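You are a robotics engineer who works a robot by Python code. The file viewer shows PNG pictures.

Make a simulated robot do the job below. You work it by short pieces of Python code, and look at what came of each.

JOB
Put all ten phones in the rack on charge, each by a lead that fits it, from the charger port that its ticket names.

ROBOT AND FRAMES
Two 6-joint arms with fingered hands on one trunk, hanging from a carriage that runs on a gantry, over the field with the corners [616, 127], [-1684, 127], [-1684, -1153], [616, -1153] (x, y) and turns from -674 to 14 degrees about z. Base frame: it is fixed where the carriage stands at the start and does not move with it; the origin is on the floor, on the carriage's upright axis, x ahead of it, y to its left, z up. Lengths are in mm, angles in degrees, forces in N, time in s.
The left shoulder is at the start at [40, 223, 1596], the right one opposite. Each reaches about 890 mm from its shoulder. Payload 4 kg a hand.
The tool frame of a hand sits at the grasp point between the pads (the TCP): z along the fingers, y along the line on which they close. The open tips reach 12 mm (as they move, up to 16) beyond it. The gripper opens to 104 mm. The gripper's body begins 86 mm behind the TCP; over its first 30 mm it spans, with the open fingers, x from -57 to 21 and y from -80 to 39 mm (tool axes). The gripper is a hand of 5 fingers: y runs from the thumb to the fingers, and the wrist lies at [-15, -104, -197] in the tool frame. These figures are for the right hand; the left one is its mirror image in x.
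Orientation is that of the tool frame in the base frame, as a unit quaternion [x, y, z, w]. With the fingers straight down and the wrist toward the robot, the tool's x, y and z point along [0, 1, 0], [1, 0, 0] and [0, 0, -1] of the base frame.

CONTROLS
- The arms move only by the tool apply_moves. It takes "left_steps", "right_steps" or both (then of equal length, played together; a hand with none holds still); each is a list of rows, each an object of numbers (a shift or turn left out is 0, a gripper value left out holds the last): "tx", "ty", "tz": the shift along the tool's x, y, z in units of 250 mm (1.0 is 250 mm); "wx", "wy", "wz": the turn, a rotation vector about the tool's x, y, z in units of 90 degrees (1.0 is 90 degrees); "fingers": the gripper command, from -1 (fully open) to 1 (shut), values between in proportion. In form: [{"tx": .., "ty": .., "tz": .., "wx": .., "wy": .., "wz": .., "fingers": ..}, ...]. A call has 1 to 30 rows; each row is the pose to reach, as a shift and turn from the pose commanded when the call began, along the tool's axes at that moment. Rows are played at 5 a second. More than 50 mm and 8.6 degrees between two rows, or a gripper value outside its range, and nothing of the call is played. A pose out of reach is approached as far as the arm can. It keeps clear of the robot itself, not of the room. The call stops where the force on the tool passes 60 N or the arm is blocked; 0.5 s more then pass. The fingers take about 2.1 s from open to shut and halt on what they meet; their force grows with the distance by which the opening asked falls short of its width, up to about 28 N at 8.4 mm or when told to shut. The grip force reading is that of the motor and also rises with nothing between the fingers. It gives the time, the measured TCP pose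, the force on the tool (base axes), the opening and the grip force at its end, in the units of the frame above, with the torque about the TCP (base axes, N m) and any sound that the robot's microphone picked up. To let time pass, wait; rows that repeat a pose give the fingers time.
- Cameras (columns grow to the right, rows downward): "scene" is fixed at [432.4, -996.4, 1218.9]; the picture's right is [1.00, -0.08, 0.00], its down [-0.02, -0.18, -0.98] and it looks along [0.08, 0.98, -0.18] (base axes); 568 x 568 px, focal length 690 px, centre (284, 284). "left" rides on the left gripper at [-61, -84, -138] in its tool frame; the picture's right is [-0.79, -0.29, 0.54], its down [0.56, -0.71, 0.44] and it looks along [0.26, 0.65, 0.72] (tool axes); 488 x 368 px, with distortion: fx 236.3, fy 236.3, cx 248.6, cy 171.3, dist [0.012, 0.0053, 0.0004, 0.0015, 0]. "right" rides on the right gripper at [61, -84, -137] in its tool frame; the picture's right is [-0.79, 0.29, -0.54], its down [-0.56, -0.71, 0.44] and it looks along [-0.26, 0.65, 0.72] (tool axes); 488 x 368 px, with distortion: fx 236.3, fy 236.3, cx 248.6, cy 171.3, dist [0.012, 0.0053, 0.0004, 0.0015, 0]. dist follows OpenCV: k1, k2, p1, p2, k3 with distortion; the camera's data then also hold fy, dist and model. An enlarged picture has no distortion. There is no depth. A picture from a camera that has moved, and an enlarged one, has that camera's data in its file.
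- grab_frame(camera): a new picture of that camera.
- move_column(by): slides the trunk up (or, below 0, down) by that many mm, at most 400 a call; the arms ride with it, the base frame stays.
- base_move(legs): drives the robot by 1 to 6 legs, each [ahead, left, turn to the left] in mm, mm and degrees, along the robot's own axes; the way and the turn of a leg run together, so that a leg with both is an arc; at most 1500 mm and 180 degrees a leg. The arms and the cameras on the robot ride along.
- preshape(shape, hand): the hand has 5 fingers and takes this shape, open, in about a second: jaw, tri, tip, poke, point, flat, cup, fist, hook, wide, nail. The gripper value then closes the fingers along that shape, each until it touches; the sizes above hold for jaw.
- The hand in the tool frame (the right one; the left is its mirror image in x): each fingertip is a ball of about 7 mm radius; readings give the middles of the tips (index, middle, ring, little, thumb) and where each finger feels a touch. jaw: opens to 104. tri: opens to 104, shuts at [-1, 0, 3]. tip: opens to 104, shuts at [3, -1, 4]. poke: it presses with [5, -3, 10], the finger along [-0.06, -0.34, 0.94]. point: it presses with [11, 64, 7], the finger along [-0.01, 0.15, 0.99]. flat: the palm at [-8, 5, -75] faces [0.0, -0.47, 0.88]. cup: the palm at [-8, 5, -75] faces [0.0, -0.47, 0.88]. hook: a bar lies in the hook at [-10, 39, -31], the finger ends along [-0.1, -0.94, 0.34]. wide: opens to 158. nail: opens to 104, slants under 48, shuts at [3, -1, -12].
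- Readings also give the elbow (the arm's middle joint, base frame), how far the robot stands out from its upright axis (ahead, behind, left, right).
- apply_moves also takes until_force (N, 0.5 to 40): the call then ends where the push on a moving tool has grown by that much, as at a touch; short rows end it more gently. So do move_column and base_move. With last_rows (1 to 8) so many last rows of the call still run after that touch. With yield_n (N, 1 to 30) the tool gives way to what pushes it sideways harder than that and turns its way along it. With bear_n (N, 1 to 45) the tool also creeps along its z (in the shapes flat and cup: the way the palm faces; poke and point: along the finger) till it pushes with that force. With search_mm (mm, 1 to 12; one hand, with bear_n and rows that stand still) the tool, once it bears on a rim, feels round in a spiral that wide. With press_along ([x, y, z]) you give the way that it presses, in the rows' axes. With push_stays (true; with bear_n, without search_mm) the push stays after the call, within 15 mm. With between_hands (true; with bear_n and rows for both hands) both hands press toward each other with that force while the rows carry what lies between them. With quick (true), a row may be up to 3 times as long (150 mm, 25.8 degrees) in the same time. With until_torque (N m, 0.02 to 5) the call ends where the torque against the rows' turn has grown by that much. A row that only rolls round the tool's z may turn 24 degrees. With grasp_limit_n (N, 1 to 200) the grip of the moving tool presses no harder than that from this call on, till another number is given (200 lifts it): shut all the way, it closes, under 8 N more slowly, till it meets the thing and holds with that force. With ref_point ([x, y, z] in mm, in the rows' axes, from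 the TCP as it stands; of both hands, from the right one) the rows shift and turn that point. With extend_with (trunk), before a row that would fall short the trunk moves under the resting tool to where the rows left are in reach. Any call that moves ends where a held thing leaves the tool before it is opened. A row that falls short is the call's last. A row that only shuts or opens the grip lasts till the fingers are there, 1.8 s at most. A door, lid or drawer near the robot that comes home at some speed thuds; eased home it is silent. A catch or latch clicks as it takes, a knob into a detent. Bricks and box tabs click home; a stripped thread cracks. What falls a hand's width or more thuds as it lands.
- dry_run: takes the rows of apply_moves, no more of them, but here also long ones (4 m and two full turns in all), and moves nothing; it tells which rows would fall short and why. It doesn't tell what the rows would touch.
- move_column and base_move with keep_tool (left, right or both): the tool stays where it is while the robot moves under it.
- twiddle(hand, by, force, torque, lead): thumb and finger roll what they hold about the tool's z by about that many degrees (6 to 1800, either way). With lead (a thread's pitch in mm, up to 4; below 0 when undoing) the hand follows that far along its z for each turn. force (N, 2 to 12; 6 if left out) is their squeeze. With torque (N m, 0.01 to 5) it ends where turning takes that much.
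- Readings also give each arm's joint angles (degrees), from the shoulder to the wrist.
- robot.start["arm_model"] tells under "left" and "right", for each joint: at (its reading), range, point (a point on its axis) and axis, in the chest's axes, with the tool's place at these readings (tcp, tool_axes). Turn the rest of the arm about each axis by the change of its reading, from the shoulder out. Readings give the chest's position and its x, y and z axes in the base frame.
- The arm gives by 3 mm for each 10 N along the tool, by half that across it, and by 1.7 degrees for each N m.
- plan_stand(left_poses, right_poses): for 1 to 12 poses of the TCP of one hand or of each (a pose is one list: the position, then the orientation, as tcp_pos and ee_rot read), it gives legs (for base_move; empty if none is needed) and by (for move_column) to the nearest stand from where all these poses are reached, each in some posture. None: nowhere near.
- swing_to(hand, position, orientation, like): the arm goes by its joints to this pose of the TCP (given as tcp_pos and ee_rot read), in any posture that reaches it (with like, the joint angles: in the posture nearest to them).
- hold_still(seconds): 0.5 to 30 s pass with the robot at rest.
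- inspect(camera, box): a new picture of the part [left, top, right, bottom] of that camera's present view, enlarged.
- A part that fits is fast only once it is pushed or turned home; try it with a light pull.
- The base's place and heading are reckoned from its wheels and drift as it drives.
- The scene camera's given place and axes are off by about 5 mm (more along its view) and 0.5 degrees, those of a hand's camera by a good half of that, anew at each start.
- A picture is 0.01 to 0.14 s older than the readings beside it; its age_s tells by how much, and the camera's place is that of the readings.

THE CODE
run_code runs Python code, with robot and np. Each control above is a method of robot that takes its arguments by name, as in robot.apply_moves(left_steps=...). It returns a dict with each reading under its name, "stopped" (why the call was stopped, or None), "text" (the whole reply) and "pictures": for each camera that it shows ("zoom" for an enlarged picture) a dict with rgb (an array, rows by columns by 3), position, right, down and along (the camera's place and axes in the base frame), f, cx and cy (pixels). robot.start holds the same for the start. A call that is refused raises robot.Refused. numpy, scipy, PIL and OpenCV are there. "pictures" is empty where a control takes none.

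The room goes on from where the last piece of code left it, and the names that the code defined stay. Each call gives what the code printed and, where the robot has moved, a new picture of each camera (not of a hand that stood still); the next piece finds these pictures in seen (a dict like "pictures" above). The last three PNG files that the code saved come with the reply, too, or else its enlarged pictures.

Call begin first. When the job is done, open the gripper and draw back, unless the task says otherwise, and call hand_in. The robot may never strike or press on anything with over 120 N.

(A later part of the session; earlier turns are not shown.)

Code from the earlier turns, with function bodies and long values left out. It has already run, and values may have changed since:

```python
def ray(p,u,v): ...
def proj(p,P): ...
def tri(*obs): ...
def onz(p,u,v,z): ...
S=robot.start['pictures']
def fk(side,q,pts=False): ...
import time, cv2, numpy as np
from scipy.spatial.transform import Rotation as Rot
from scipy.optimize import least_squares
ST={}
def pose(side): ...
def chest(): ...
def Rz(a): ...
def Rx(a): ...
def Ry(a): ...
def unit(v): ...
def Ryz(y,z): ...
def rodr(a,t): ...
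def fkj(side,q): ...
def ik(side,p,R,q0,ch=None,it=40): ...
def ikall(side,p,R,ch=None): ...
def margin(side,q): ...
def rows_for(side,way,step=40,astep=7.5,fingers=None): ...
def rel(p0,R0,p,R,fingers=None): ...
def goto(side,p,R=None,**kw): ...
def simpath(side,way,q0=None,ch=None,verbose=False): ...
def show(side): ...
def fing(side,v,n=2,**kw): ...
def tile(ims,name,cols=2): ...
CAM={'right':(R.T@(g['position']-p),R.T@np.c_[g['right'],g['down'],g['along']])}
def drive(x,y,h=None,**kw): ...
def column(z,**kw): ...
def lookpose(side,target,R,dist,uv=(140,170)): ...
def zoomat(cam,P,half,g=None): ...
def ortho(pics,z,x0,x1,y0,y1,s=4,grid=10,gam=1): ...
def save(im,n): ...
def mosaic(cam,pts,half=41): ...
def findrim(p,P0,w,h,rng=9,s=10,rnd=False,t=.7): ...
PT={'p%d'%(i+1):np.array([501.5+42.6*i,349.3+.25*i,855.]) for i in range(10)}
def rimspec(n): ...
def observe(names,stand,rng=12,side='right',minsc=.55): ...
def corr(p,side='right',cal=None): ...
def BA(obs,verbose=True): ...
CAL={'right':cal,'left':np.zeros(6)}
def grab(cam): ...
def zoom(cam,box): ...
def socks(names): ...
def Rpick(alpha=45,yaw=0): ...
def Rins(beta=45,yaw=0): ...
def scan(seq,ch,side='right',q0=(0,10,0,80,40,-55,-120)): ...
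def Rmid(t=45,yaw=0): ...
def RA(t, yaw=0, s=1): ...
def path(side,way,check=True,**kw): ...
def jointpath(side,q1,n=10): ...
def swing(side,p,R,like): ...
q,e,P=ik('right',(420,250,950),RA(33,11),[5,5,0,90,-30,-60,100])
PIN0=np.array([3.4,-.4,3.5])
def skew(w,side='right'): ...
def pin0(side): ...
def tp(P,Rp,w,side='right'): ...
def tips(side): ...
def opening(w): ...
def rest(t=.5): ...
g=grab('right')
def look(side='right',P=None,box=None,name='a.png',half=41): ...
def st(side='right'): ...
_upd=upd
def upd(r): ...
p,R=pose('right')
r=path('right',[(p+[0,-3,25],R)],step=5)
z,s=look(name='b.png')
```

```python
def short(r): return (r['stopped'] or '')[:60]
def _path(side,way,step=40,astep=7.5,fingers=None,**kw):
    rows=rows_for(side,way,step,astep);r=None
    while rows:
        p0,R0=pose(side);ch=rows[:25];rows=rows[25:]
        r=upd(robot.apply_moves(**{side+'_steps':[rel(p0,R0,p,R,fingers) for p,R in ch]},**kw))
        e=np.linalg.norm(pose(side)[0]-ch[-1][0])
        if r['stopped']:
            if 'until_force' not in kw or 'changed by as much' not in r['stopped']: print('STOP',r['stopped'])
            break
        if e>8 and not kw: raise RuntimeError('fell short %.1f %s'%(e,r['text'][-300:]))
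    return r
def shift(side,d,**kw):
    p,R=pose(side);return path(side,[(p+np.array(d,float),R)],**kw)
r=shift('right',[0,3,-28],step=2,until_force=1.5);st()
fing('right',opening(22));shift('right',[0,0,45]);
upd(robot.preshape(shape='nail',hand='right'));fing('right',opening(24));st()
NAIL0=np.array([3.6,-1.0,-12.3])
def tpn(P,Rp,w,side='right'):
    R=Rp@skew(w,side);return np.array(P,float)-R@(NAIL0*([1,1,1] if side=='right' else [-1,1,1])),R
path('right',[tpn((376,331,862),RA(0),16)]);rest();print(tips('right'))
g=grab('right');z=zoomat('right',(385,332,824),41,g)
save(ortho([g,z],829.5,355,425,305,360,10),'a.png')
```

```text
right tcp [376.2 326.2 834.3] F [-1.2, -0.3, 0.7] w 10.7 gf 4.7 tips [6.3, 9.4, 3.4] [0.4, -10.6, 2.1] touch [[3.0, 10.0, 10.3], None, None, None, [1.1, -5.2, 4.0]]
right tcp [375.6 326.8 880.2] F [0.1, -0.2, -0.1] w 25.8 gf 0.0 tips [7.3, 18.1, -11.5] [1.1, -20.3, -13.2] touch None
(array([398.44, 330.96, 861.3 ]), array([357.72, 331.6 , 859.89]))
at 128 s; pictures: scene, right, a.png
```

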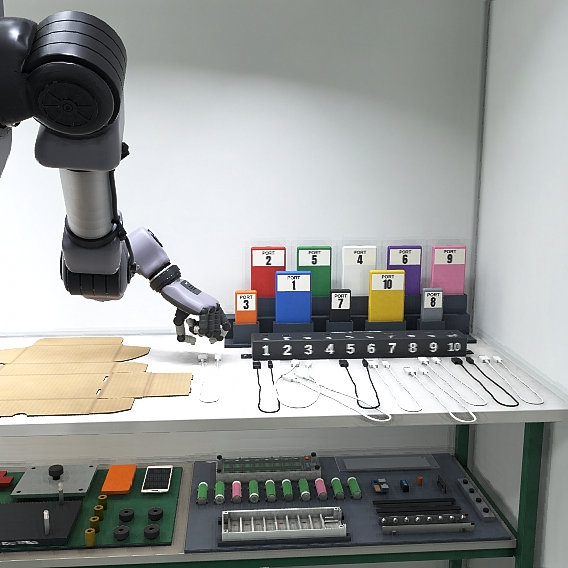

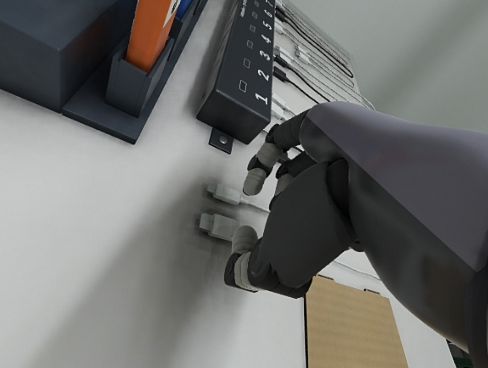

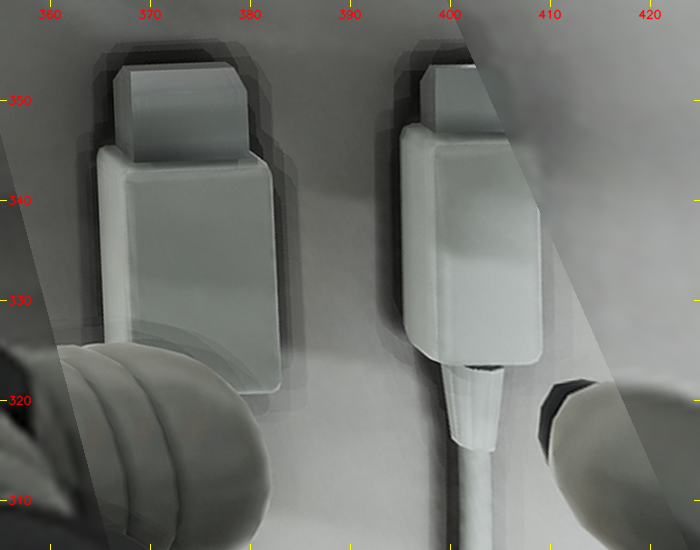

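```python
shift('right',[0,-20,70]);upd(robot.preshape(shape='tip',hand='right'));fing('right',opening(21))
w=[(np.array([400,280,930.]),RA(40)),(np.array([420,280,930.]),Rmid(10)),tp((400,300,930),RA(48,0,-1),16),tp((375,325,870),RA(48,0,-1),16)]
print(simpath('right',w))
path('right',w);rest();show('right')
g=grab('right');print(g['position']);z=zoomat('right',(385,332,824),41,g)
save(ortho([g,z],829.5,355,425,305,360,10),'b.png')
z,s=look()
```

```text
{'q': array([   9.,   29.,    0.,   92.,   77.,  -54., -106.]), 'margin': 12, 'err': np.float64(0.0), 'jump': 10, 'maxx': 513, 'maxy': 285, 'minz': 961}
right [375.3 325.6 875.1] y [-0.98  0.12  0.19] z [-0.04  0.74 -0.67] F [0.0, 0.4, -0.2] w 22.8 gf 0.1 q [9.5, 28.7, 0.0, 92.1, 77.0, -54.6, -106.1]
[452.86 174.21 906.01]
at 140 s; pictures: scene, right, b.png, a.png
```

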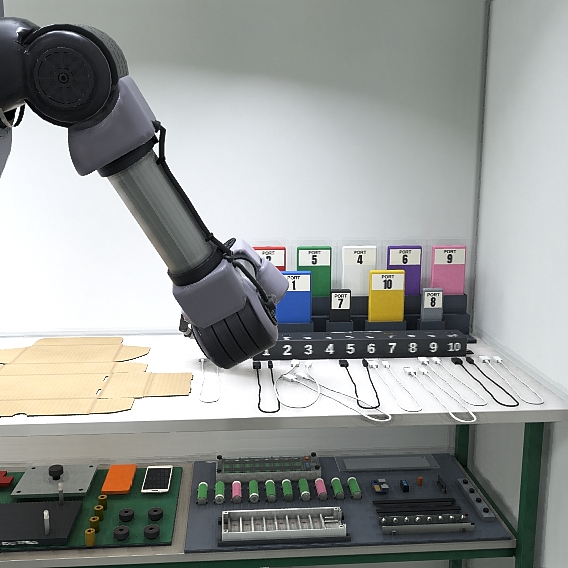

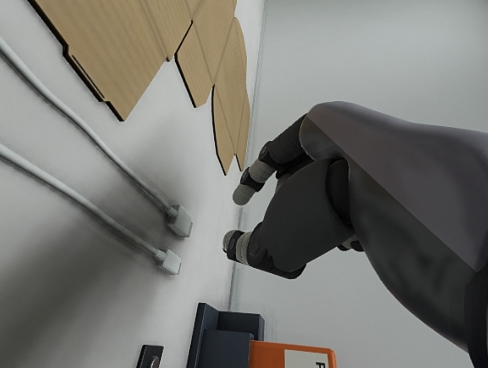

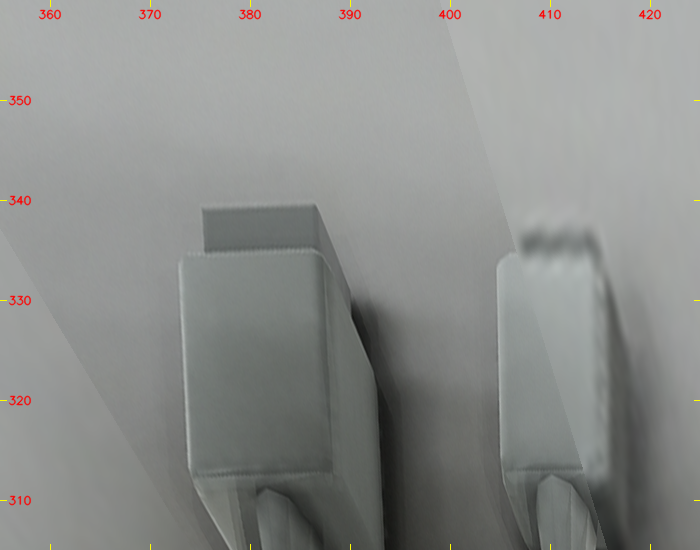

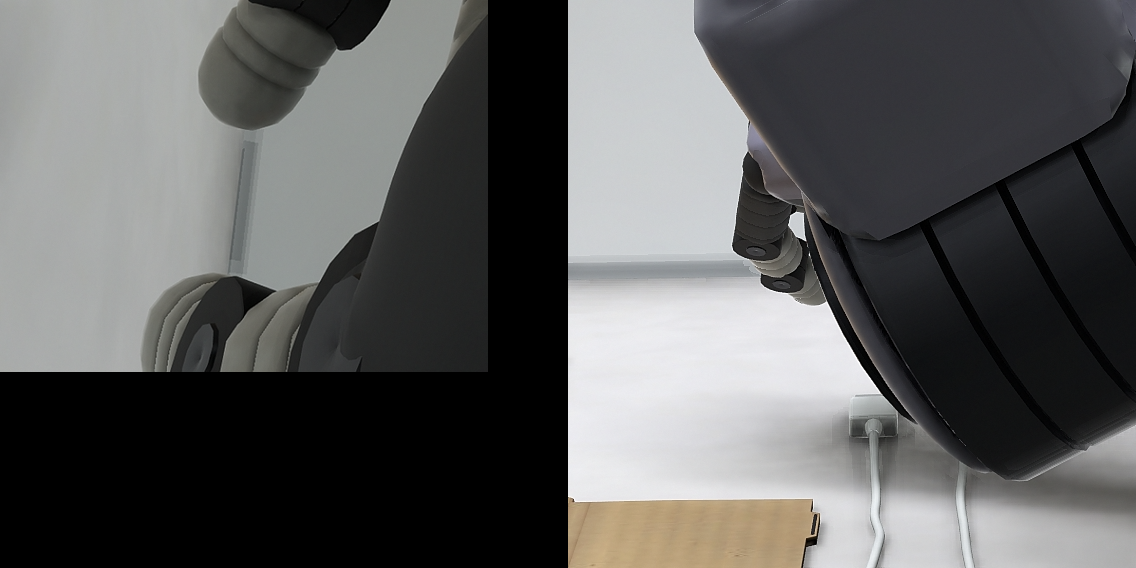

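```python
def over(z,pts,r=None,col=(255,0,0),im=None):
    im=z['rgb'].copy() if im is None else im
    for P in pts:
        u,v=proj(z,P)
        if r: cv2.circle(im,(int(u*16),int(v*16)),int(16*r*z['f']/np.linalg.norm(P-z['position'])),col,1,cv2.LINE_AA,4)
        cv2.drawMarker(im,(int(round(u)),int(round(v))),col,0,8,1)
    return im
ims=[]
for sh,v in(('tip',.55),('tip',.2),('nail',.55),('tip',.7)):
    if ST['right_shape']!=sh:
        upd(robot.preshape(shape=sh,hand='right'))
    fing('right',v);rest();p,R=pose('right');z=zoomat('right',p+R@[3,0,-3],50)
    ims.append(over(z,tips('right'),7));print(ST['right_fingertips'][0],ST['right_fingertips'][4],R.T@(z['position']-p))
tile(ims,'a.png')
```

```text
[7.2, 18.4, 3.4] [-0.1, -18.4, 1.7] [  60.52  -87.42 -136.35]
[8.5, 27.3, 4.1] [0.3, -29.7, 3.4] [  60.52  -87.42 -136.35]
[7.8, 18.3, -11.5] [1.0, -20.4, -13.8] [  60.52  -87.42 -136.35]
[7.2, 14.4, 3.7] [0.3, -15.8, 2.3] [  60.55  -87.32 -136.35]
at 150 s; pictures: scene, right, a.png
```

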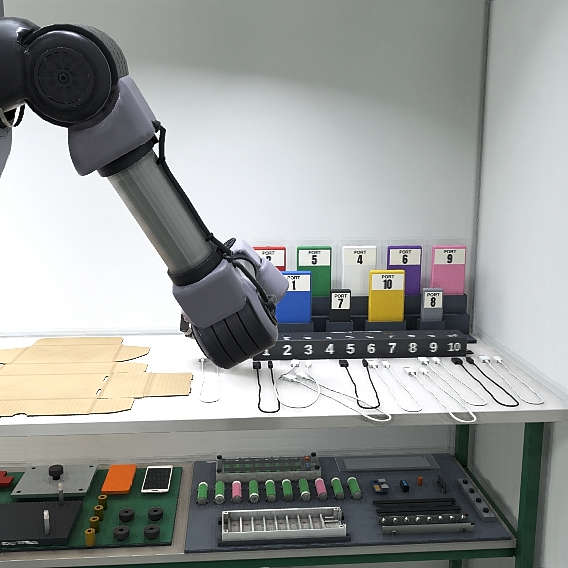

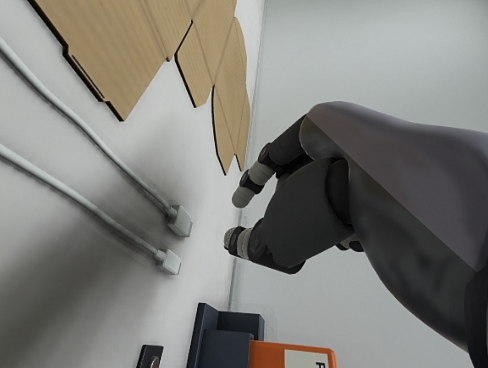

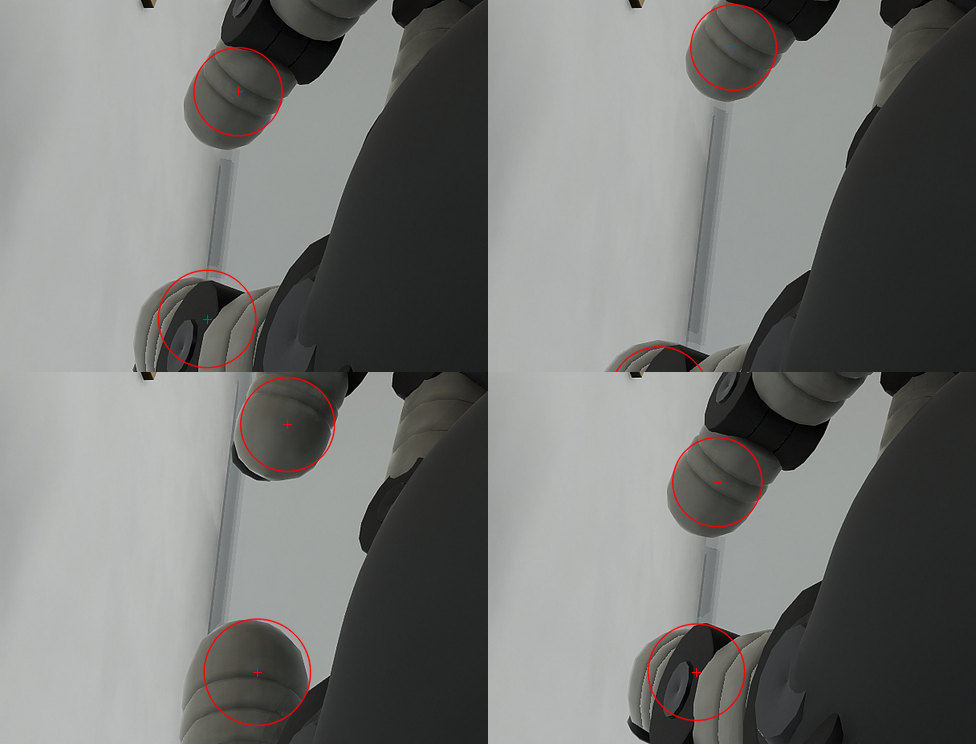

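```python
CAL['right']=np.zeros(6)
upd(robot.preshape(shape='tip',hand='right'))
shift('right',[0,-60,90]);drive(130,-260,90)
def Rroll(t,ph,yaw=0): return Rz(yaw)@RA(t)@Rz(ph)
print(Rroll(40,-90)[:,1],Rroll(40,90)[:,1],Rmid(40)[:,1])
cands=[]
for t,ph,d,uv in[(25,-175,260,(150,200)),(10,-170,330,(200,100)),(30,-140,250,(100,150)),(0,-130,330,(170,260)),(10,-90,240,(150,150)),(-15,-90,330,(120,200)),(0,-50,230,(170,120)),(10,-20,220,(180,200)),(35,0,210,(190,170)),(30,5,300,(100,100)),(15,0,280,(150,280)),(40,0,260,(190,240))]:
    cands.append(lookpose('right',PT['p2'],Rroll(t,ph),d,uv))
q0=None
for k,w in enumerate(cands):
    print(k,w[0],simpath('right',cands[:k+1]))
```

```text
[0.   0.77 0.64] [ 0.   -0.77 -0.64] [0.   0.77 0.64]
0 [570.45 362.81 977.32] {'q': array([ 43.,  33.,   0.,  66.,  68., -92., -98.]), 'margin': 23, 'err': np.float64(0.2), 'jump': 18, 'maxx': 676, 'maxy': 306, 'minz': 1059}
1 [720.27 390.24 948.35] {'q': array([  54.,   33.,    0.,   45.,   54., -113., -112.]), 'margin': 2, 'err': np.float64(137.2), 'jump': 21, 'maxx': 733, 'maxy': 322, 'minz': 1059}
2 [643.86 377.83 966.25] {'q': array([ 34.,  42.,   0.,  64.,  81., -64., -81.]), 'margin': 2, 'err': np.float64(137.2), 'jump': 26, 'maxx': 757, 'maxy': 322, 'minz': 1059}
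3 [ 544.97  352.1  1036.98] {'q': array([ 43.,  30.,   0.,  80.,  52., -96., -37.]), 'margin': 2, 'err': np.float64(137.2), 'jump': 26, 'maxx': 757, 'maxy': 322, 'minz': 1059}
4 [632.54 295.18 914.5 ] {'q': array([  9.,  40.,   0.,  94.,  39., -55.,   3.]), 'margin': 2, 'err': np.float64(137.2), 'jump': 26, 'maxx': 757, 'maxy': 322, 'minz': 1046}
5 [ 635.83  364.54 1033.3 ] {'q': array([ 55.,  26.,   0.,  58.,  22., -94., -14.]), 'margin': 2, 'err': np.float64(137.2), 'jump': 26, 'maxx': 757, 'maxy': 335, 'minz': 1046}
6 [569.5  244.09 895.47] {'q': array([  9.,  19.,   0., 102.,  -5., -83.,  41.]), 'margin': 2, 'err': np.float64(137.2), 'jump': 26, 'maxx': 757, 'maxy': 335, 'minz': 987}
7 [544.02 298.09 910.02] {'q': array([ 20.,   7.,   0.,  88., -28., -85.,  69.]), 'margin': 2, 'err': np.float64(137.2), 'jump': 26, 'maxx': 757, 'maxy': 335, 'minz': 984}
8 [511.2  290.2  862.31] {'q': array([  9.,   1.,   0.,  88., -40., -68., 108.]), 'margin': 2, 'err': np.float64(137.2), 'jump': 26, 'maxx': 757, 'maxy': 335, 'minz': 949}
9 [448.52 172.77 862.96] {'q': array([ -6., -13.,   0., 108., -49., -75., 102.]), 'margin': 2, 'err': np.float64(137.2), 'jump': 26, 'maxx': 757, 'maxy': 335, 'minz': 948}
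10 [581.53 299.5  986.86] {'q': array([  29.,   11.,    0.,   90.,  -27., -100.,   82.]), 'margin': 2, 'err': np.float64(137.2), 'jump': 26, 'maxx': 757, 'maxy': 335, 'minz': 948}
11 [539.58 281.16 933.65] {'q': array([  7.,   6.,   0., 101., -33., -74., 104.]), 'margin': 2, 'err': np.float64(137.2), 'jump': 26, 'maxx': 757, 'maxy': 335, 'minz': 948}
at 153 s; pictures: scene, right, left
```

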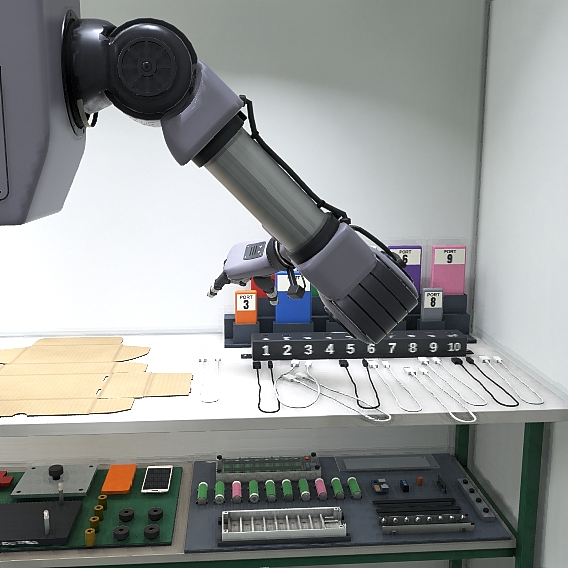

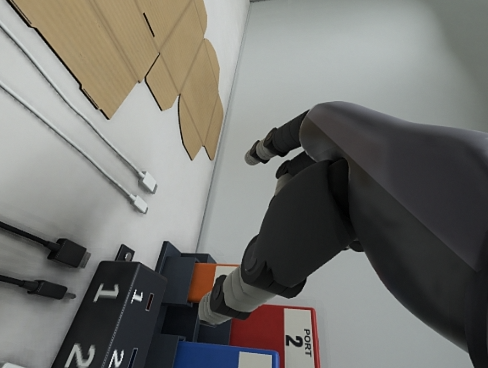

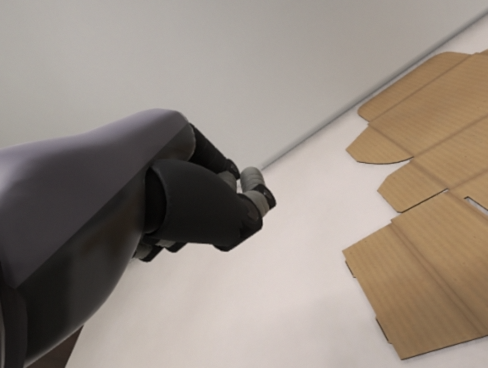

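```python
fing('right',opening(20))
FREE=np.array([(12,12),(476,12),(476,115),(320,88),(228,160),(205,240),(230,285),(300,295),(380,355),(12,355)],np.int32)
OBS=[];VIEW=[]
cands=[((520,300,960),45,-175),((560,300,940),30,-170),((520,300,990),30,-150),((580,290,950),20,-125),((600,290,940),10,-90),((560,290,1000),0,-90),((570,260,910),5,-50),((544,298,915),12,-20),((505,320,905),38,10),((545,330,900),40,10),((480,250,930),30,10),((560,300,980),20,0),((505,320,905),38,10)]
for P,t,ph in cands:
    w=[(np.array(P,float),Rroll(t,ph))]
    try: path('right',w)
    except RuntimeError as e: print(e);continue
    rest(.6);n0=len(OBS);o=observe(['p1','p2','p3','p4','f3','f1','f7'],1,rng=10,minsc=.7)
    for ob in OBS[n0:]:ob['view']=len(VIEW)
    g=grab('right');p,R=pose('right');cp,cR=chest();T,Rt=fk('right',ST['right_joint angles'])
    VIEW.append(dict(p=p,R=R));print('cam',R.T@(g['position']-p),np.degrees(Rot.from_matrix((R@CAM['right'][1]).T@np.c_[g['right'],g['down'],g['along']]).as_rotvec()),'err',p-P,'fk',cR@T+cp-p,[(n,X[:2],s) for n,X,s in o if s>.7][:3],len(OBS)-n0)
```

```text
cam [  61.08  -83.84 -136.05] [ 0.11  0.06 -0.18] err [ 0.3 -0.2 -2.1] fk [-0.44  0.25 -1.41] [('p1', [501.2, 351.3], 0.89), ('p2', [543.2, 351.6], 0.91), ('p3', [585.4, 351.8], 0.91)] 3
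cam [  61.28  -85.83 -136.28] [ 0.2   0.11 -0.12] err [0.2 0.6 1.3] fk [ 1.32 -0.98 -1.97] [('p1', [501.2, 350.7], 0.87), ('p2', [543.2, 351.0], 0.87), ('p3', [585.2, 351.5], 0.91)] 4
cam [  60.67  -84.96 -137.19] [ 0.12  0.21 -0.  ] err [ 0.1 -1.9  0.3] fk [-0.02 -0.65 -0.24] [('p1', [502.0, 351.8], 0.9), ('p2', [544.2, 352.2], 0.91), ('p3', [586.4, 352.5], 0.91)] 3
cam [  60.1   -85.99 -135.6 ] [ 0.18  0.27 -0.11] err [-1.5  1.2  1.6] fk [ 0.56 -0.78 -1.61] [('p1', [502.0, 351.3], 0.88), ('p2', [544.0, 351.6], 0.91)] 2
cam [  60.91  -83.33 -135.41] [ 0.05 -0.04 -0.3 ] err [ 0.6  0.6 -0.1] fk [-0.09 -0.71 -2.54] [('p1', [500.4, 353.0], 0.86), ('p2', [542.6, 353.4], 0.89), ('p3', [584.8, 353.7], 0.9)] 4
cam [  61.26  -84.1  -136.16] [ 0.25  0.14 -0.08] err [ 0.8  0.3 -0.3] fk [ 0.94 -1.06 -1.13] [('p1', [500.4, 353.0], 0.88), ('p2', [542.6, 353.3], 0.89), ('f3', [463.6, 433.0], 0.93)] 3
cam [  60.18  -83.39 -139.43] [ 0.26 -0.02 -0.2 ] err [-0.8  0.  -2.9] fk [ 0.87 -0.95  0.45] [('p1', [502.2, 354.2], 0.9), ('p2', [544.6, 354.5], 0.92), ('p3', [587.2, 354.8], 0.92)] 4
cam [  61.06  -82.62 -137.9 ] [0.04 0.2  0.  ] err [-0.9  0.2  0.1] fk [ 1.71 -0.61  0.34] [('p1', [503.0, 352.4], 0.89), ('p2', [545.2, 352.6], 0.9), ('p3', [587.4, 352.8], 0.88)] 5
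cam [  61.43  -82.72 -136.71] [ 0.    0.07 -0.14] err [ 0.8 -0.2  0.6] fk [ 0.54 -0.87 -1.42] [('p4', [630.6, 353.4], 0.91), ('f3', [467.0, 433.2], 0.89), ('f1', [567.9, 434.1], 0.94)] 4
cam [  60.32  -82.61 -137.08] [ 0.21 -0.02  0.06] err [ 0.2 -0.4  1.4] fk [ 0.94 -0.19 -1.87] [('p1', [503.8, 351.3], 0.91), ('f1', [568.8, 434.1], 0.92), ('f7', [670.2, 434.0], 0.92)] 3
cam [  61.18  -82.36 -135.66] [ 0.05 -0.07 -0.17] err [-1.7  0.4 -0.1] fk [ 0.72 -0.34 -1.54] [('p1', [503.4, 352.5], 0.87), ('p2', [545.6, 352.8], 0.88), ('p3', [587.6, 353.0], 0.88)] 6
cam [  62.99  -85.52 -137.48] [0.17 0.13 0.1 ] err [ 1.4 -0.5  0.8] fk [-0.17  0.69 -0.46] [('p1', [502.4, 352.3], 0.91), ('p2', [544.6, 352.5], 0.91), ('p3', [587.1, 352.7], 0.91)] 6
cam [  62.23  -84.13 -135.37] [ 0.11  0.09 -0.13] err [-0.6 -0.5  0.7] fk [-0.45  0.08 -2.51] [('p4', [632.8, 354.5], 0.93), ('f3', [467.8, 435.0], 0.87), ('f1', [570.4, 436.9], 0.92)] 4
at 181 s; pictures: scene, right, 424_zoom.png, 425_zoom.png, 426_zoom.png
```

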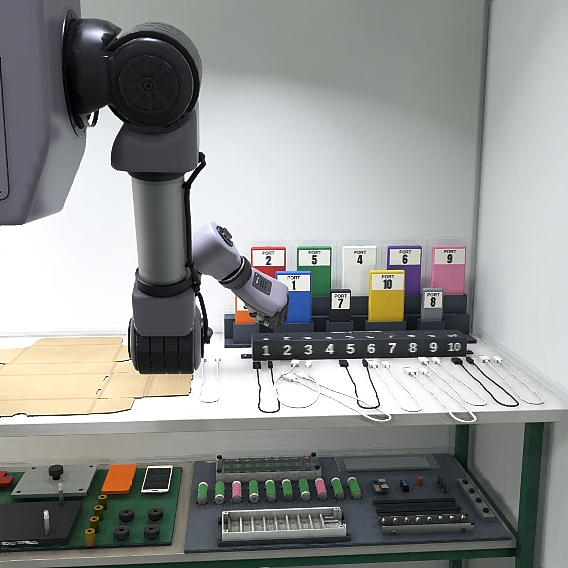

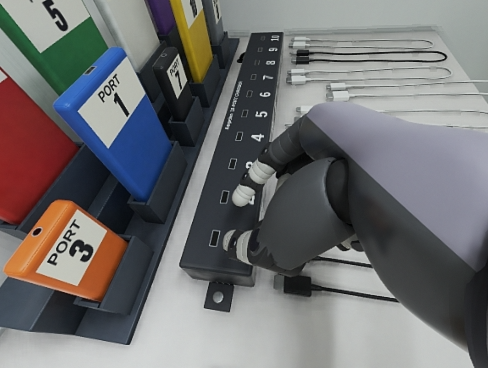

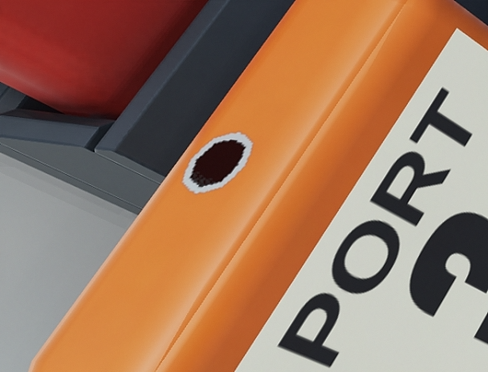

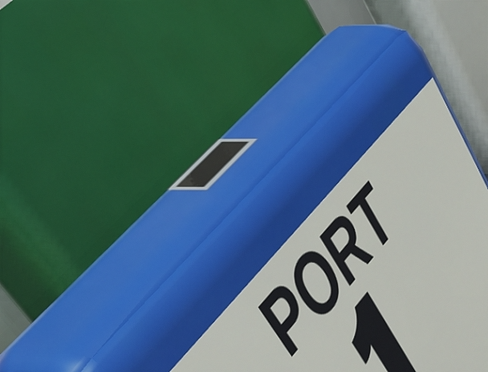

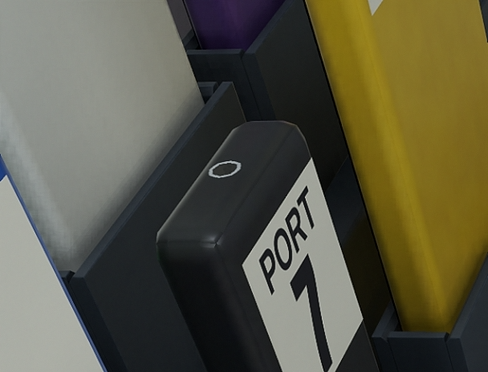

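```python
c_nom=np.array([61,-84,-137.])
def camR(g): return np.c_[g['right'],g['down'],g['along']]
Rs=Rot.from_matrix([o['tool'][1].T@camR(o['pic']) for o in {o['view']:o for o in OBS}.values()]).mean().as_matrix()
cs=np.mean([o['tool'][1].T@(o['pic']['position']-o['tool'][0]) for o in {o['view']:o for o in OBS}.values()],0);print(cs,Rs)
CAM['right']=(np.array([61.1,-84,-136.8]),Rs)
def fused(o):
    p,R=o['tool'];c,Rc=CAM['right'];g=o['pic']
    R1=Rot.from_matrix([R,camR(g)@Rc.T]).mean().as_matrix();p1=(p+g['position']-R1@c)/2
    return p1,R1
def withpose(g,p,R,side='right',mount=None):
    c,Rc=mount or MOUNT[side];q=dict(g);q['position']=p+R@c;q['right'],q['down'],q['along']=(R@Rc).T;return q
names=sorted({o['n'] for o in OBS});nv=len(VIEW)
def res(x):
    m=(CAM['right'][0]+x[:3],CAM['right'][1]@Rot.from_rotvec(np.radians(x[3:6])).as_matrix());V=x[6:6+6*nv].reshape(-1,6);X=x[6+6*nv:].reshape(-1,3);r=[]
    for o in OBS:
        p,R=o['fz'];v=V[o['view']];g=withpose(o['pic'],p+v[:3],Rot.from_rotvec(np.radians(v[3:])).as_matrix()@R,mount=m);P=X[names.index(o['n'])]
        r.append((proj(g,P)-o['uv'])/g['f']*np.linalg.norm(P-g['position'])/.12)
    return np.r_[np.concatenate(r),x[:3]/2.5,x[3:6]/.3,(V/[.55,.55,.55,.08,.08,.08]).ravel()]
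for o in OBS:o['fz']=fused(o)
s=least_squares(res,np.r_[np.zeros(6+6*nv),np.concatenate([PT[n] for n in names])],loss='soft_l1',f_scale=2)
print(s.x[:6],np.sqrt(np.diag(np.linalg.inv(s.jac.T@s.jac)))[:6]);print(s.x[6:6+6*nv].reshape(-1,6));print(dict(zip(names,s.x[6+6*nv:].reshape(-1,3))));print(np.std(s.fun[:2*len(OBS)])*.12)
```

```text
[  61.13  -83.95 -136.64] [[-0.79 -0.56 -0.26]
 [ 0.29 -0.71  0.65]
 [-0.54  0.44  0.72]]
[-1.31 -0.42  1.08 -0.04  0.05  0.29] [0.47 0.52 0.88 0.11 0.09 0.17]
[[-0.    0.08 -0.13  0.   -0.03  0.02]
 [ 0.2  -0.03 -0.01 -0.    0.   -0.01]
 [-0.5   0.01  0.19  0.    0.03  0.  ]
 [-0.26  0.13  0.51  0.01  0.01  0.01]
 [ 0.14 -0.52 -0.58 -0.03 -0.01  0.02]
 [ 0.37 -0.23 -0.18 -0.02 -0.02 -0.01]
 [-0.15 -0.05  0.3   0.02 -0.01  0.01]
 [ 0.32  0.02  0.93 -0.02 -0.03 -0.  ]
 [ 0.19 -0.41  0.22 -0.02 -0.01 -0.02]
 [ 0.22  0.43 -0.29  0.01 -0.   -0.01]
 [ 0.06  0.29  0.32  0.06  0.01 -0.01]
 [-0.03  0.63 -0.38  0.03  0.    0.02]
 [-0.69 -0.32 -0.91 -0.03  0.06 -0.  ]]
{'f1': array([565.86, 431.04, 979.03]), 'f3': array([466.22, 430.43, 939.61]), 'f7': array([665.43, 431.15, 939.24]), 'p1': array([502.18, 351.09, 861.78]), 'p2': array([543.98, 351.15, 861.77]), 'p3': array([585.78, 351.23, 861.74]), 'p4': array([627.52, 351.32, 861.85])}
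0.025555417820350108
at 181 s; pictures: none, as the robot has not moved
```

```python
MOUNT={'right':(CAM['right'][0]+s.x[:3],CAM['right'][1]@Rot.from_rotvec(np.radians(s.x[3:6])).as_matrix())}
CAM['left']=(np.array([-61.1,-84,-137.5]),CAM['left'][1]);MOUNT['left']=CAM['left']
lib2=r'''
EST={}
def raw(side): return np.array(ST[side+'_tcp_pos'],float),Rot.from_quat(ST[side+'_ee_rot']).as_matrix()
def reset(side):
    p,R=raw(side);EST[side]=dict(p=p,R=R,v=.56,lastcam=None,free=True)
def pose(side): return EST[side]['p'].copy(),EST[side]['R'].copy()
def fuse(side,p,R):
    E=EST[side]
    if np.linalg.norm(p-E['p'])>4.5 and E['free']: E['v']=max(E['v'],5)
    K=E['v']/(E['v']+.56);E['p']=E['p']+K*(p-E['p']);E['R']=E['R']@Rot.from_rotvec(K*Rot.from_matrix(E['R'].T@R).as_rotvec()).as_matrix();E['v']*=1-K
def upd(r):
    if 'time_s' in r:
        for s in('left','right'):ST.pop(s+'_touch',None)
    for k,v in r.items():
        if k not in('pictures','text'): ST[k]=v
    ST['text']=r['text']
    for l in r['text'].split('\n'):
        if 'sound' in l or 'heard' in l or 'click' in l or 'thud' in l: print('   >>',l)
    return r
def updall(r):
    upd(r);reset('left');reset('right');return r
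def force(side): return np.array(ST[side+'_contact_force'])
def play(side,poses,fingers=None,**kw):
    p0,R0=pose(side);E=EST[side]
    fs=fingers if isinstance(fingers,list) else [fingers]*len(poses)
    r=upd(robot.apply_moves(**{side+'_steps':[rel(p0,R0,p,R,f) for (p,R),f in zip(poses,fs)]},**kw))
    p,R=poses[-1];p=np.array(p,float);pm,Rm=raw(side);E['free']=np.linalg.norm(force(side))<2.5
    if r['stopped'] or 'bear_n' in kw or 'yield_n' in kw:
        d=p-p0
        if 'lies on the row' in (r['stopped'] or '') and np.linalg.norm(d)>1 and np.abs(R-R0).max()<.01 and 'last_rows' not in kw:
            u=unit(d);E['p']=p0+u*((pm-p0)@u);E['R']=R0;E['v']+=.2
        else: reset(side)
    else:
        dist=np.linalg.norm(p-p0);ang=np.degrees(np.linalg.norm(Rot.from_matrix(R0.T@R).as_rotvec()))
        E['p']=p;E['R']=R
        if dist>.2 or ang>.1:
            E['v']+=.08**2+(.004*dist)**2+(.015*ang)**2
            if E['free']: fuse(side,pm,Rm)
    return r
def path(side,way,step=40,astep=7.5,fingers=None,check=True,**kw):
    if check:
        s=simpath(side,way)
        if s['err']>2 or s['maxx']>945 or s['jump']>40: raise RuntimeError('path check %s'%s)
    rows=rows_for(side,way,step,astep);r=None
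    while rows:
        ch=rows[:28];rows=rows[28:]
        r=play(side,ch+([ch[-1]] if not rows and 'until_force' not in kw else []),fingers,**kw)
        e=np.linalg.norm(raw(side)[0]-ch[-1][0])
        if r['stopped']:
            if 'until_force' in kw and 'changed by as much' in r['stopped']: break
            raise RuntimeError('STOP '+r['stopped'])
        if e>9 and not kw: reset(side);raise RuntimeError('fell short %.1f %s'%(e,r['text'][-300:]))
    return r
def shift(side,d,**kw):
    p,R=pose(side);return path(side,[(p+np.array(d,float),R)],**kw)
def fing(side,v,n=2,**kw): return play(side,[pose(side)]*n,float(v),**kw)
def rest(t=.5): return upd(robot.hold_still(seconds=t))
def shape(side,s): return upd(robot.preshape(shape=s,hand=side))
def drive(x,y,h=None,**kw):
    X,Y,H=ST['robot x, y, heading'];cp,cR=chest()
    d=cR.T@np.array([x-cp[0],y-cp[1],0]);legs=[]
    if np.hypot(d[0],d[1])>4: legs.append([float(d[0]),float(d[1]),0])
    if h is not None and abs(h-H)>1.5: legs.append([0,0,float((h-H+180)%360-180)])
    if not legs: return
    r=updall(robot.base_move(legs=legs,**kw))
    if r['stopped']:raise RuntimeError('DRIVE STOP '+r['stopped'])
    updall(robot.hold_still(seconds=.5));return r
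def column(z,**kw):
    d=z-chest()[0][2]
    if abs(d)>4:
        r=updall(robot.move_column(by=float(d),**kw))
        if r['stopped']:raise RuntimeError('COL STOP '+r['stopped'])
def swing(side,p,R,like):
    r=upd(robot.swing_to(hand=side,position=[float(v) for v in p],orientation=[float(v) for v in Rot.from_matrix(R).as_quat()],like=[float(v) for v in like]));reset(side)
    if r['stopped']:raise RuntimeError('SWING STOP '+r['stopped'])
    return r
def _post(cam,g):
    if cam=='scene': return g
    E=EST[cam];c,Rc=CAM[cam];R=camR(g)@Rc.T;p=np.array(g['position'])-R@c
    if E['free'] and (E['lastcam'] is None or np.linalg.norm(E['lastcam']-p)>.25): fuse(cam,p,R)
    E['lastcam']=p
    if E['free']: p,R=pose(cam)
    else: p=(p+raw(cam)[0])/2
    g=withpose(g,p,R,cam);g['tool']=(p,R);return g
def grab(cam): return _post(cam,robot.grab_frame(camera=cam)['pictures'][cam])
def zoom(cam,box): return _post(cam,robot.inspect(camera=cam,box=[int(round(b)) for b in box])['pictures']['zoom'])
def rawcam(cam):
    if cam=='scene': return S['scene']
    return withpose(S[cam],*pose(cam),cam)
def zoomat(cam,P,half=41,g=None):
    g=rawcam(cam);u,v=proj(g,P);W,H=g['rgb'].shape[1],g['rgb'].shape[0];hh=half*H/W
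    u=np.clip(u,half,W-half);v=np.clip(v,hh,H-hh)
    return zoom(cam,[u-half,v-hh,u+half,v+hh])
def lookpose(side,target,R,dist,uv=(140,170)):
    c,Rc=MOUNT[side];d=R@Rc@unit([(uv[0]-248.6)/236.3,(uv[1]-171.3)/236.3,1])
    return np.array(target)-d*dist-R@c,R
'''
open('lib2.py','w').write(lib2);exec(lib2);reset('left');reset('right')
for i in range(10):PT['p%d'%(i+1)]=np.array([502.1+41.95*i,351.1+.03*i,861.7])
PT['f3'][2]=PT['f7'][2]=PT['f8'][2]=939.4;PT['f1'][2]=PT['f10'][2]=979.3
ZT=820.7
path('right',[(np.array([500,280,930.]),Rroll(20,0)),(np.array([440,300,900.]),Rroll(10,-20))]);rest()
z1=zoomat('right',(392,332,826));print(z1['position'])
path('right',[(np.array([460,310,910.]),Rroll(10,-90)),(np.array([420,330,910.]),Rroll(30,-150))]);rest()
z2=zoomat('right',(392,332,826));print(z2['position'])
tile([ortho(z,830,355,425,305,360,9) for z in(z1,z2)],'a.png')
```

```text
[ 342.19  303.93 1036.23]
[463.46 181.19 982.05]
at 189 s; pictures: scene, right, a.png
```

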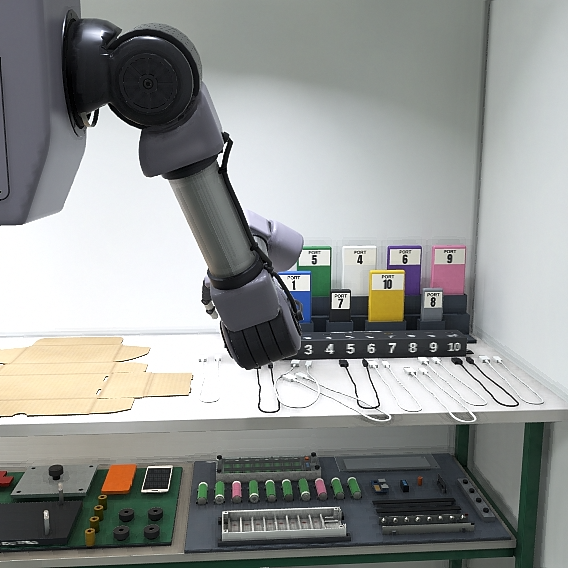

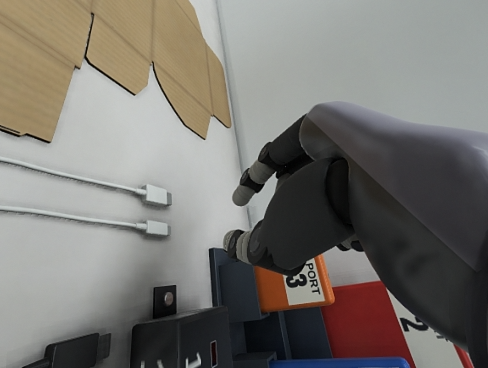

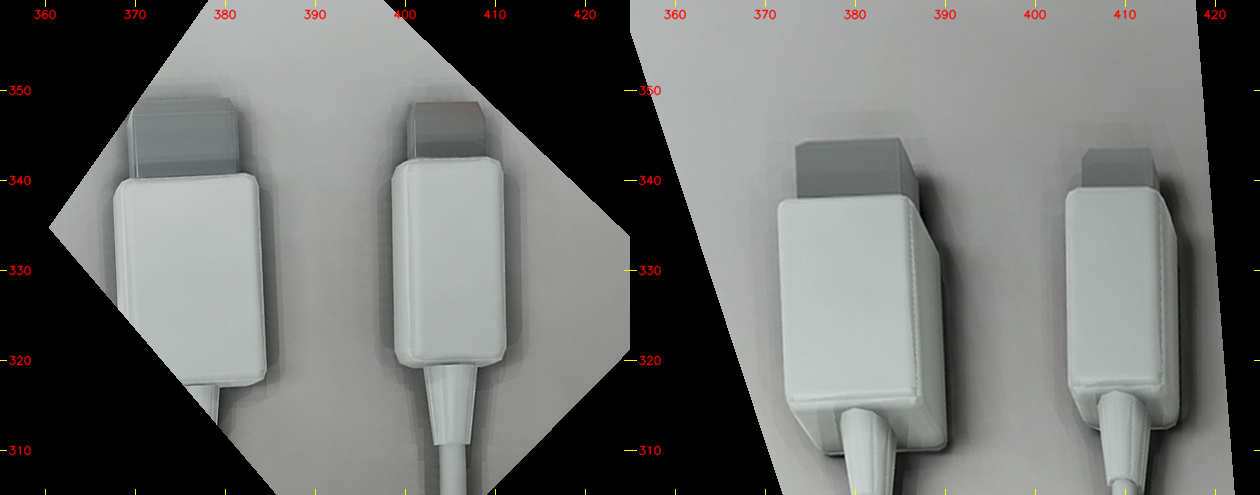

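```python
def st(side='right'):
    p,R=pose(side);t=ST.get(side+'_touch');f=ST[side+'_fingertips']
    print(side,'tips',*tips(side),'F',ST[side+'_contact_force'],'w',ST[side+'_grip_width'],'gf',ST[side+'_grip_force'],'tool',f[0],f[4],'touch',t and [None if x is None else (p+R@np.array(x)).round(1).tolist() for x in t])
def look(side='right',P=None,name='a.png',half=41,scene=False):
    p,R=pose(side);P=p+R@pin0(side) if P is None else P
    z=zoomat(side,P,half)
    if scene: tile([z['rgb'],zoomat('scene',P,48)['rgb']],name)
    else: save(z['rgb'],name)
    return z
drive(20,-260,90)
Rp=RA(50,2,-1)
path('right',[tp((376,330,870),Rp,16),tp((376,330,842),Rp,16)]);rest();st()
r=path('right',[tp((376,330,822),Rp,16)],step=2,until_force=1.5);rest();st();print(rawcam('right')['position'])
z=look()
```

```text
right tips [359.84 329.26 842.61] [393.73 331.03 841.65] F [-0.2, 0.3, -0.6] w 19.4 gf 0.1 tool [6.4, 15.7, 3.6] [-0.7, -17.5, 3.5] touch None
right tips [359.71 329.4  829.81] [393.61 331.16 828.86] F [0.4, -0.2, -0.4] w 19.4 gf 0.0 tool [6.4, 15.7, 3.6] [-0.7, -17.5, 3.5] touch [None, None, None, None, [396.1, 334.8, 820.8]]
[455.63 180.61 860.63]
at 196 s; pictures: scene, right, left, a.png
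```

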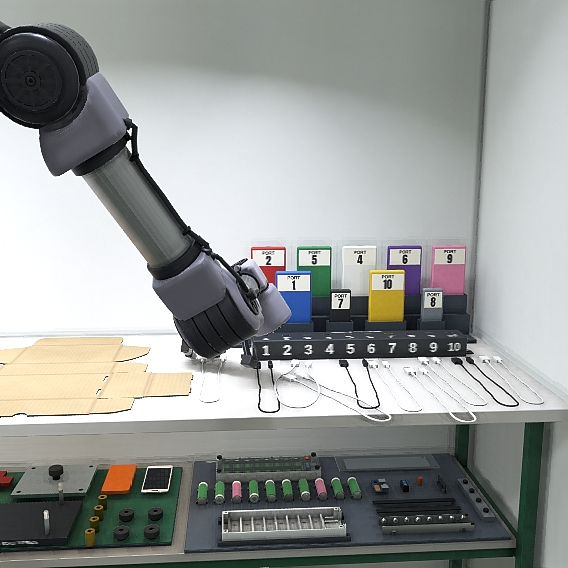

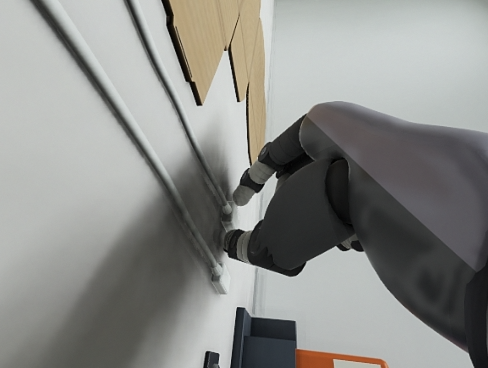

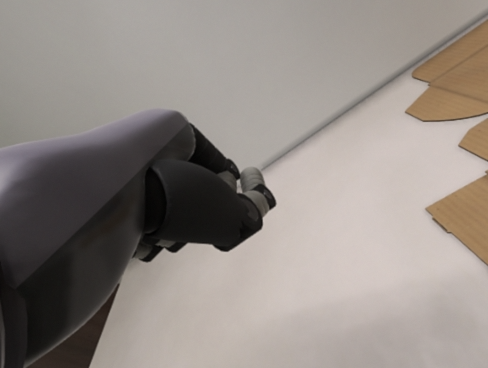

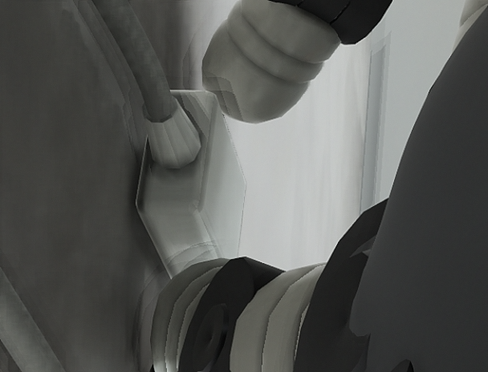

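```python
shift('right',[0,0,-.7]);st()
fing('right',1,n=4,grasp_limit_n=8);st();a=[look()['rgb']]
shift('right',[0,-2,20],step=5);st();a.append(look()['rgb'])
rest(3);st();a.append(look()['rgb'])
tile(a,'a.png',3)
```

```text
right tips [360.13 329.36 829.85] [394.02 331.1  828.9 ] F [-0.8, 1.2, 3.7] w 20.1 gf 0.1 tool [6.4, 15.7, 3.6] [-0.7, -17.5, 3.5] touch [None, None, None, None, [395.8, 334.1, 820.3]]
right tips [365.19 329.9  828.3 ] [392.1  331.83 830.26] F [-0.3, -0.4, 0.8] w 9.5 gf 3.8 tool [6.2, 10.5, 4.7] [-1.8, -15.3, 3.3] touch [[368.8, 331.1, 826.6], None, None, None, [386.5, 330.6, 828.1]]
right tips [365.14 327.73 847.98] [392.05 329.67 849.94] F [0.5, 0.4, -0.2] w 9.5 gf 3.5 tool [6.2, 10.5, 4.7] [-1.8, -15.3, 3.3] touch [[369.5, 328.7, 847.5], None, None, None, [385.4, 329.6, 847.2]]
right tips [365.12 327.46 847.85] [391.15 328.01 848.55] F [0.1, 0.0, 0.1] w 11.2 gf 3.7 tool [6.2, 10.5, 4.7] [0.2, -14.8, 3.1] touch [[369.4, 326.4, 847.4], None, None, None, [385.8, 328.4, 847.8]]
at 203 s; pictures: scene, right, a.png
```

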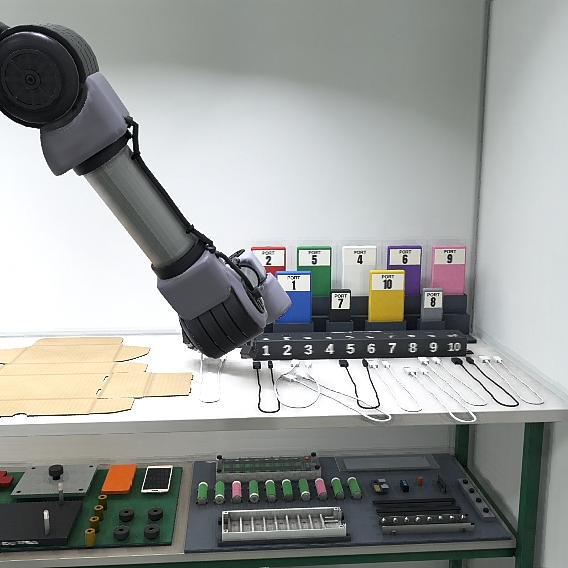

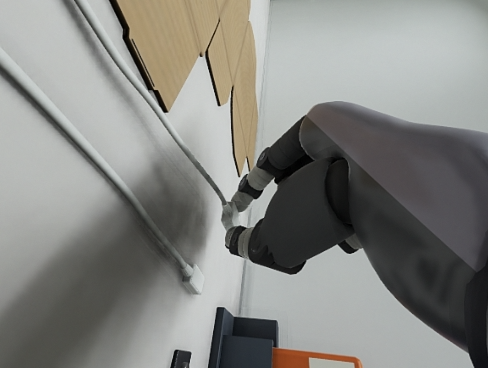

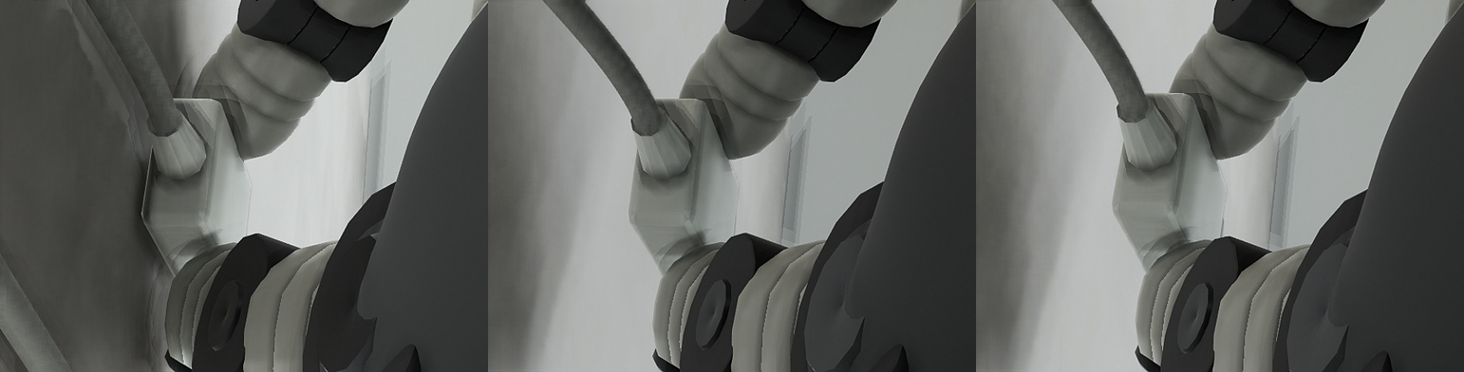

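```python
fing('right',1,n=3,grasp_limit_n=12);st()
path('right',[tp((385,290,900),Rp,16)],step=15)
a=[zoom('scene',[130,230,330,430])['rgb']]
for ph in(-135,-90,-45,0):
    Rq=RA(45 if ph==0 else 25)@Rz(ph)
    path('right',[tp((400,290,905),Rq,16)],astep=6)
    a.append(zoom('scene',[130,230,330,430])['rgb'])
    st()
a.append(look()['rgb']);tile(a,'a.png',3)
```

```text
right tips [364.17 326.84 848.65] [390.68 329.84 850.21] F [-0.5, -0.3, -0.1] w 10.6 gf 5.1 tool [6.0, 11.5, 3.8] [-2.3, -13.9, 3.5] touch [[369.4, 327.2, 847.8], None, None, None, [386.9, 328.7, 848.0]]
Traceback (most recent call last):
  File "code35", line 6, in <module>
    path('right',[tp((400,290,905),Rq,16)],astep=6)
    ~~~~^^^^^^^^^^^^^^^^^^^^^^^^^^^^^^^^^^^^^^^^^^^
RuntimeError: STOP stopped in row 5 (right hand): the held thing left the tool; the commanded pose is now the measured one
at 206 s; pictures: scene, right, 454_zoom.png
```

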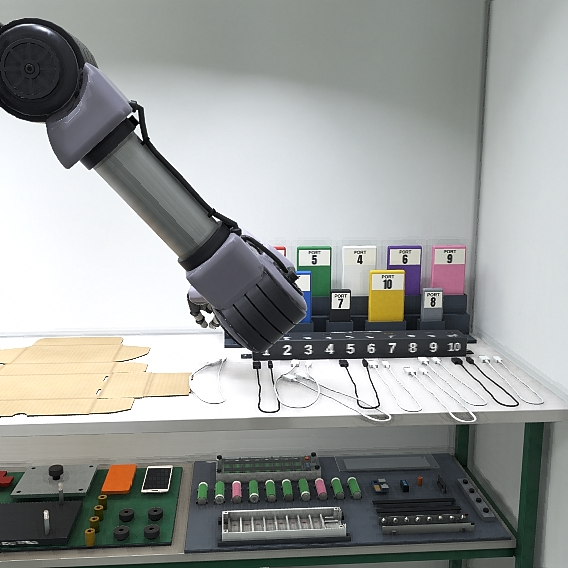

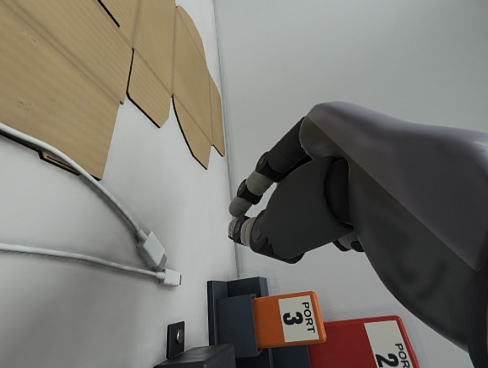

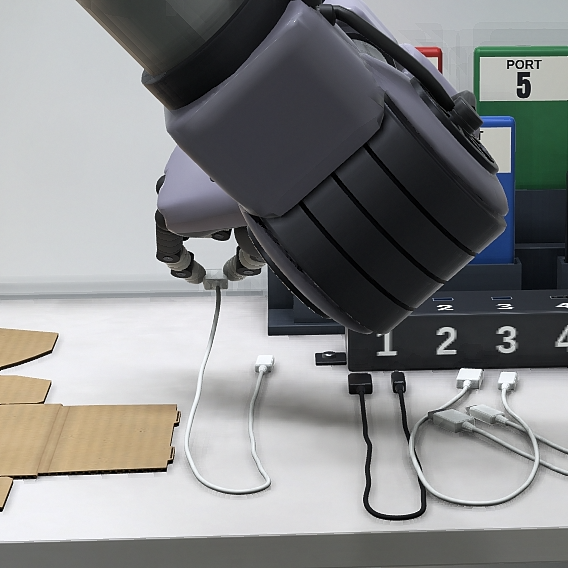

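```python
print([l for l in ST['text'].split('\n') if not l.startswith(('left','right','chest','trunk','robot','stands'))])
shape('right','nail');fing('right',opening(26),grasp_limit_n=5)
path('right',[(np.array([470,290,920.]),Rroll(10,-90)),(np.array([450,280,900.]),Rroll(10,-20))]);rest()
g=grab('right');z1=zoomat('right',(400,290,826),60)
save(ortho([g,z1],828,330,480,200,360,6),'a.png')
```

```text
['time_s: 206.4', 'stopped in row 5 (right hand): the held thing left the tool; the commanded pose is now the measured one']
at 215 s; pictures: scene, right, a.png
```

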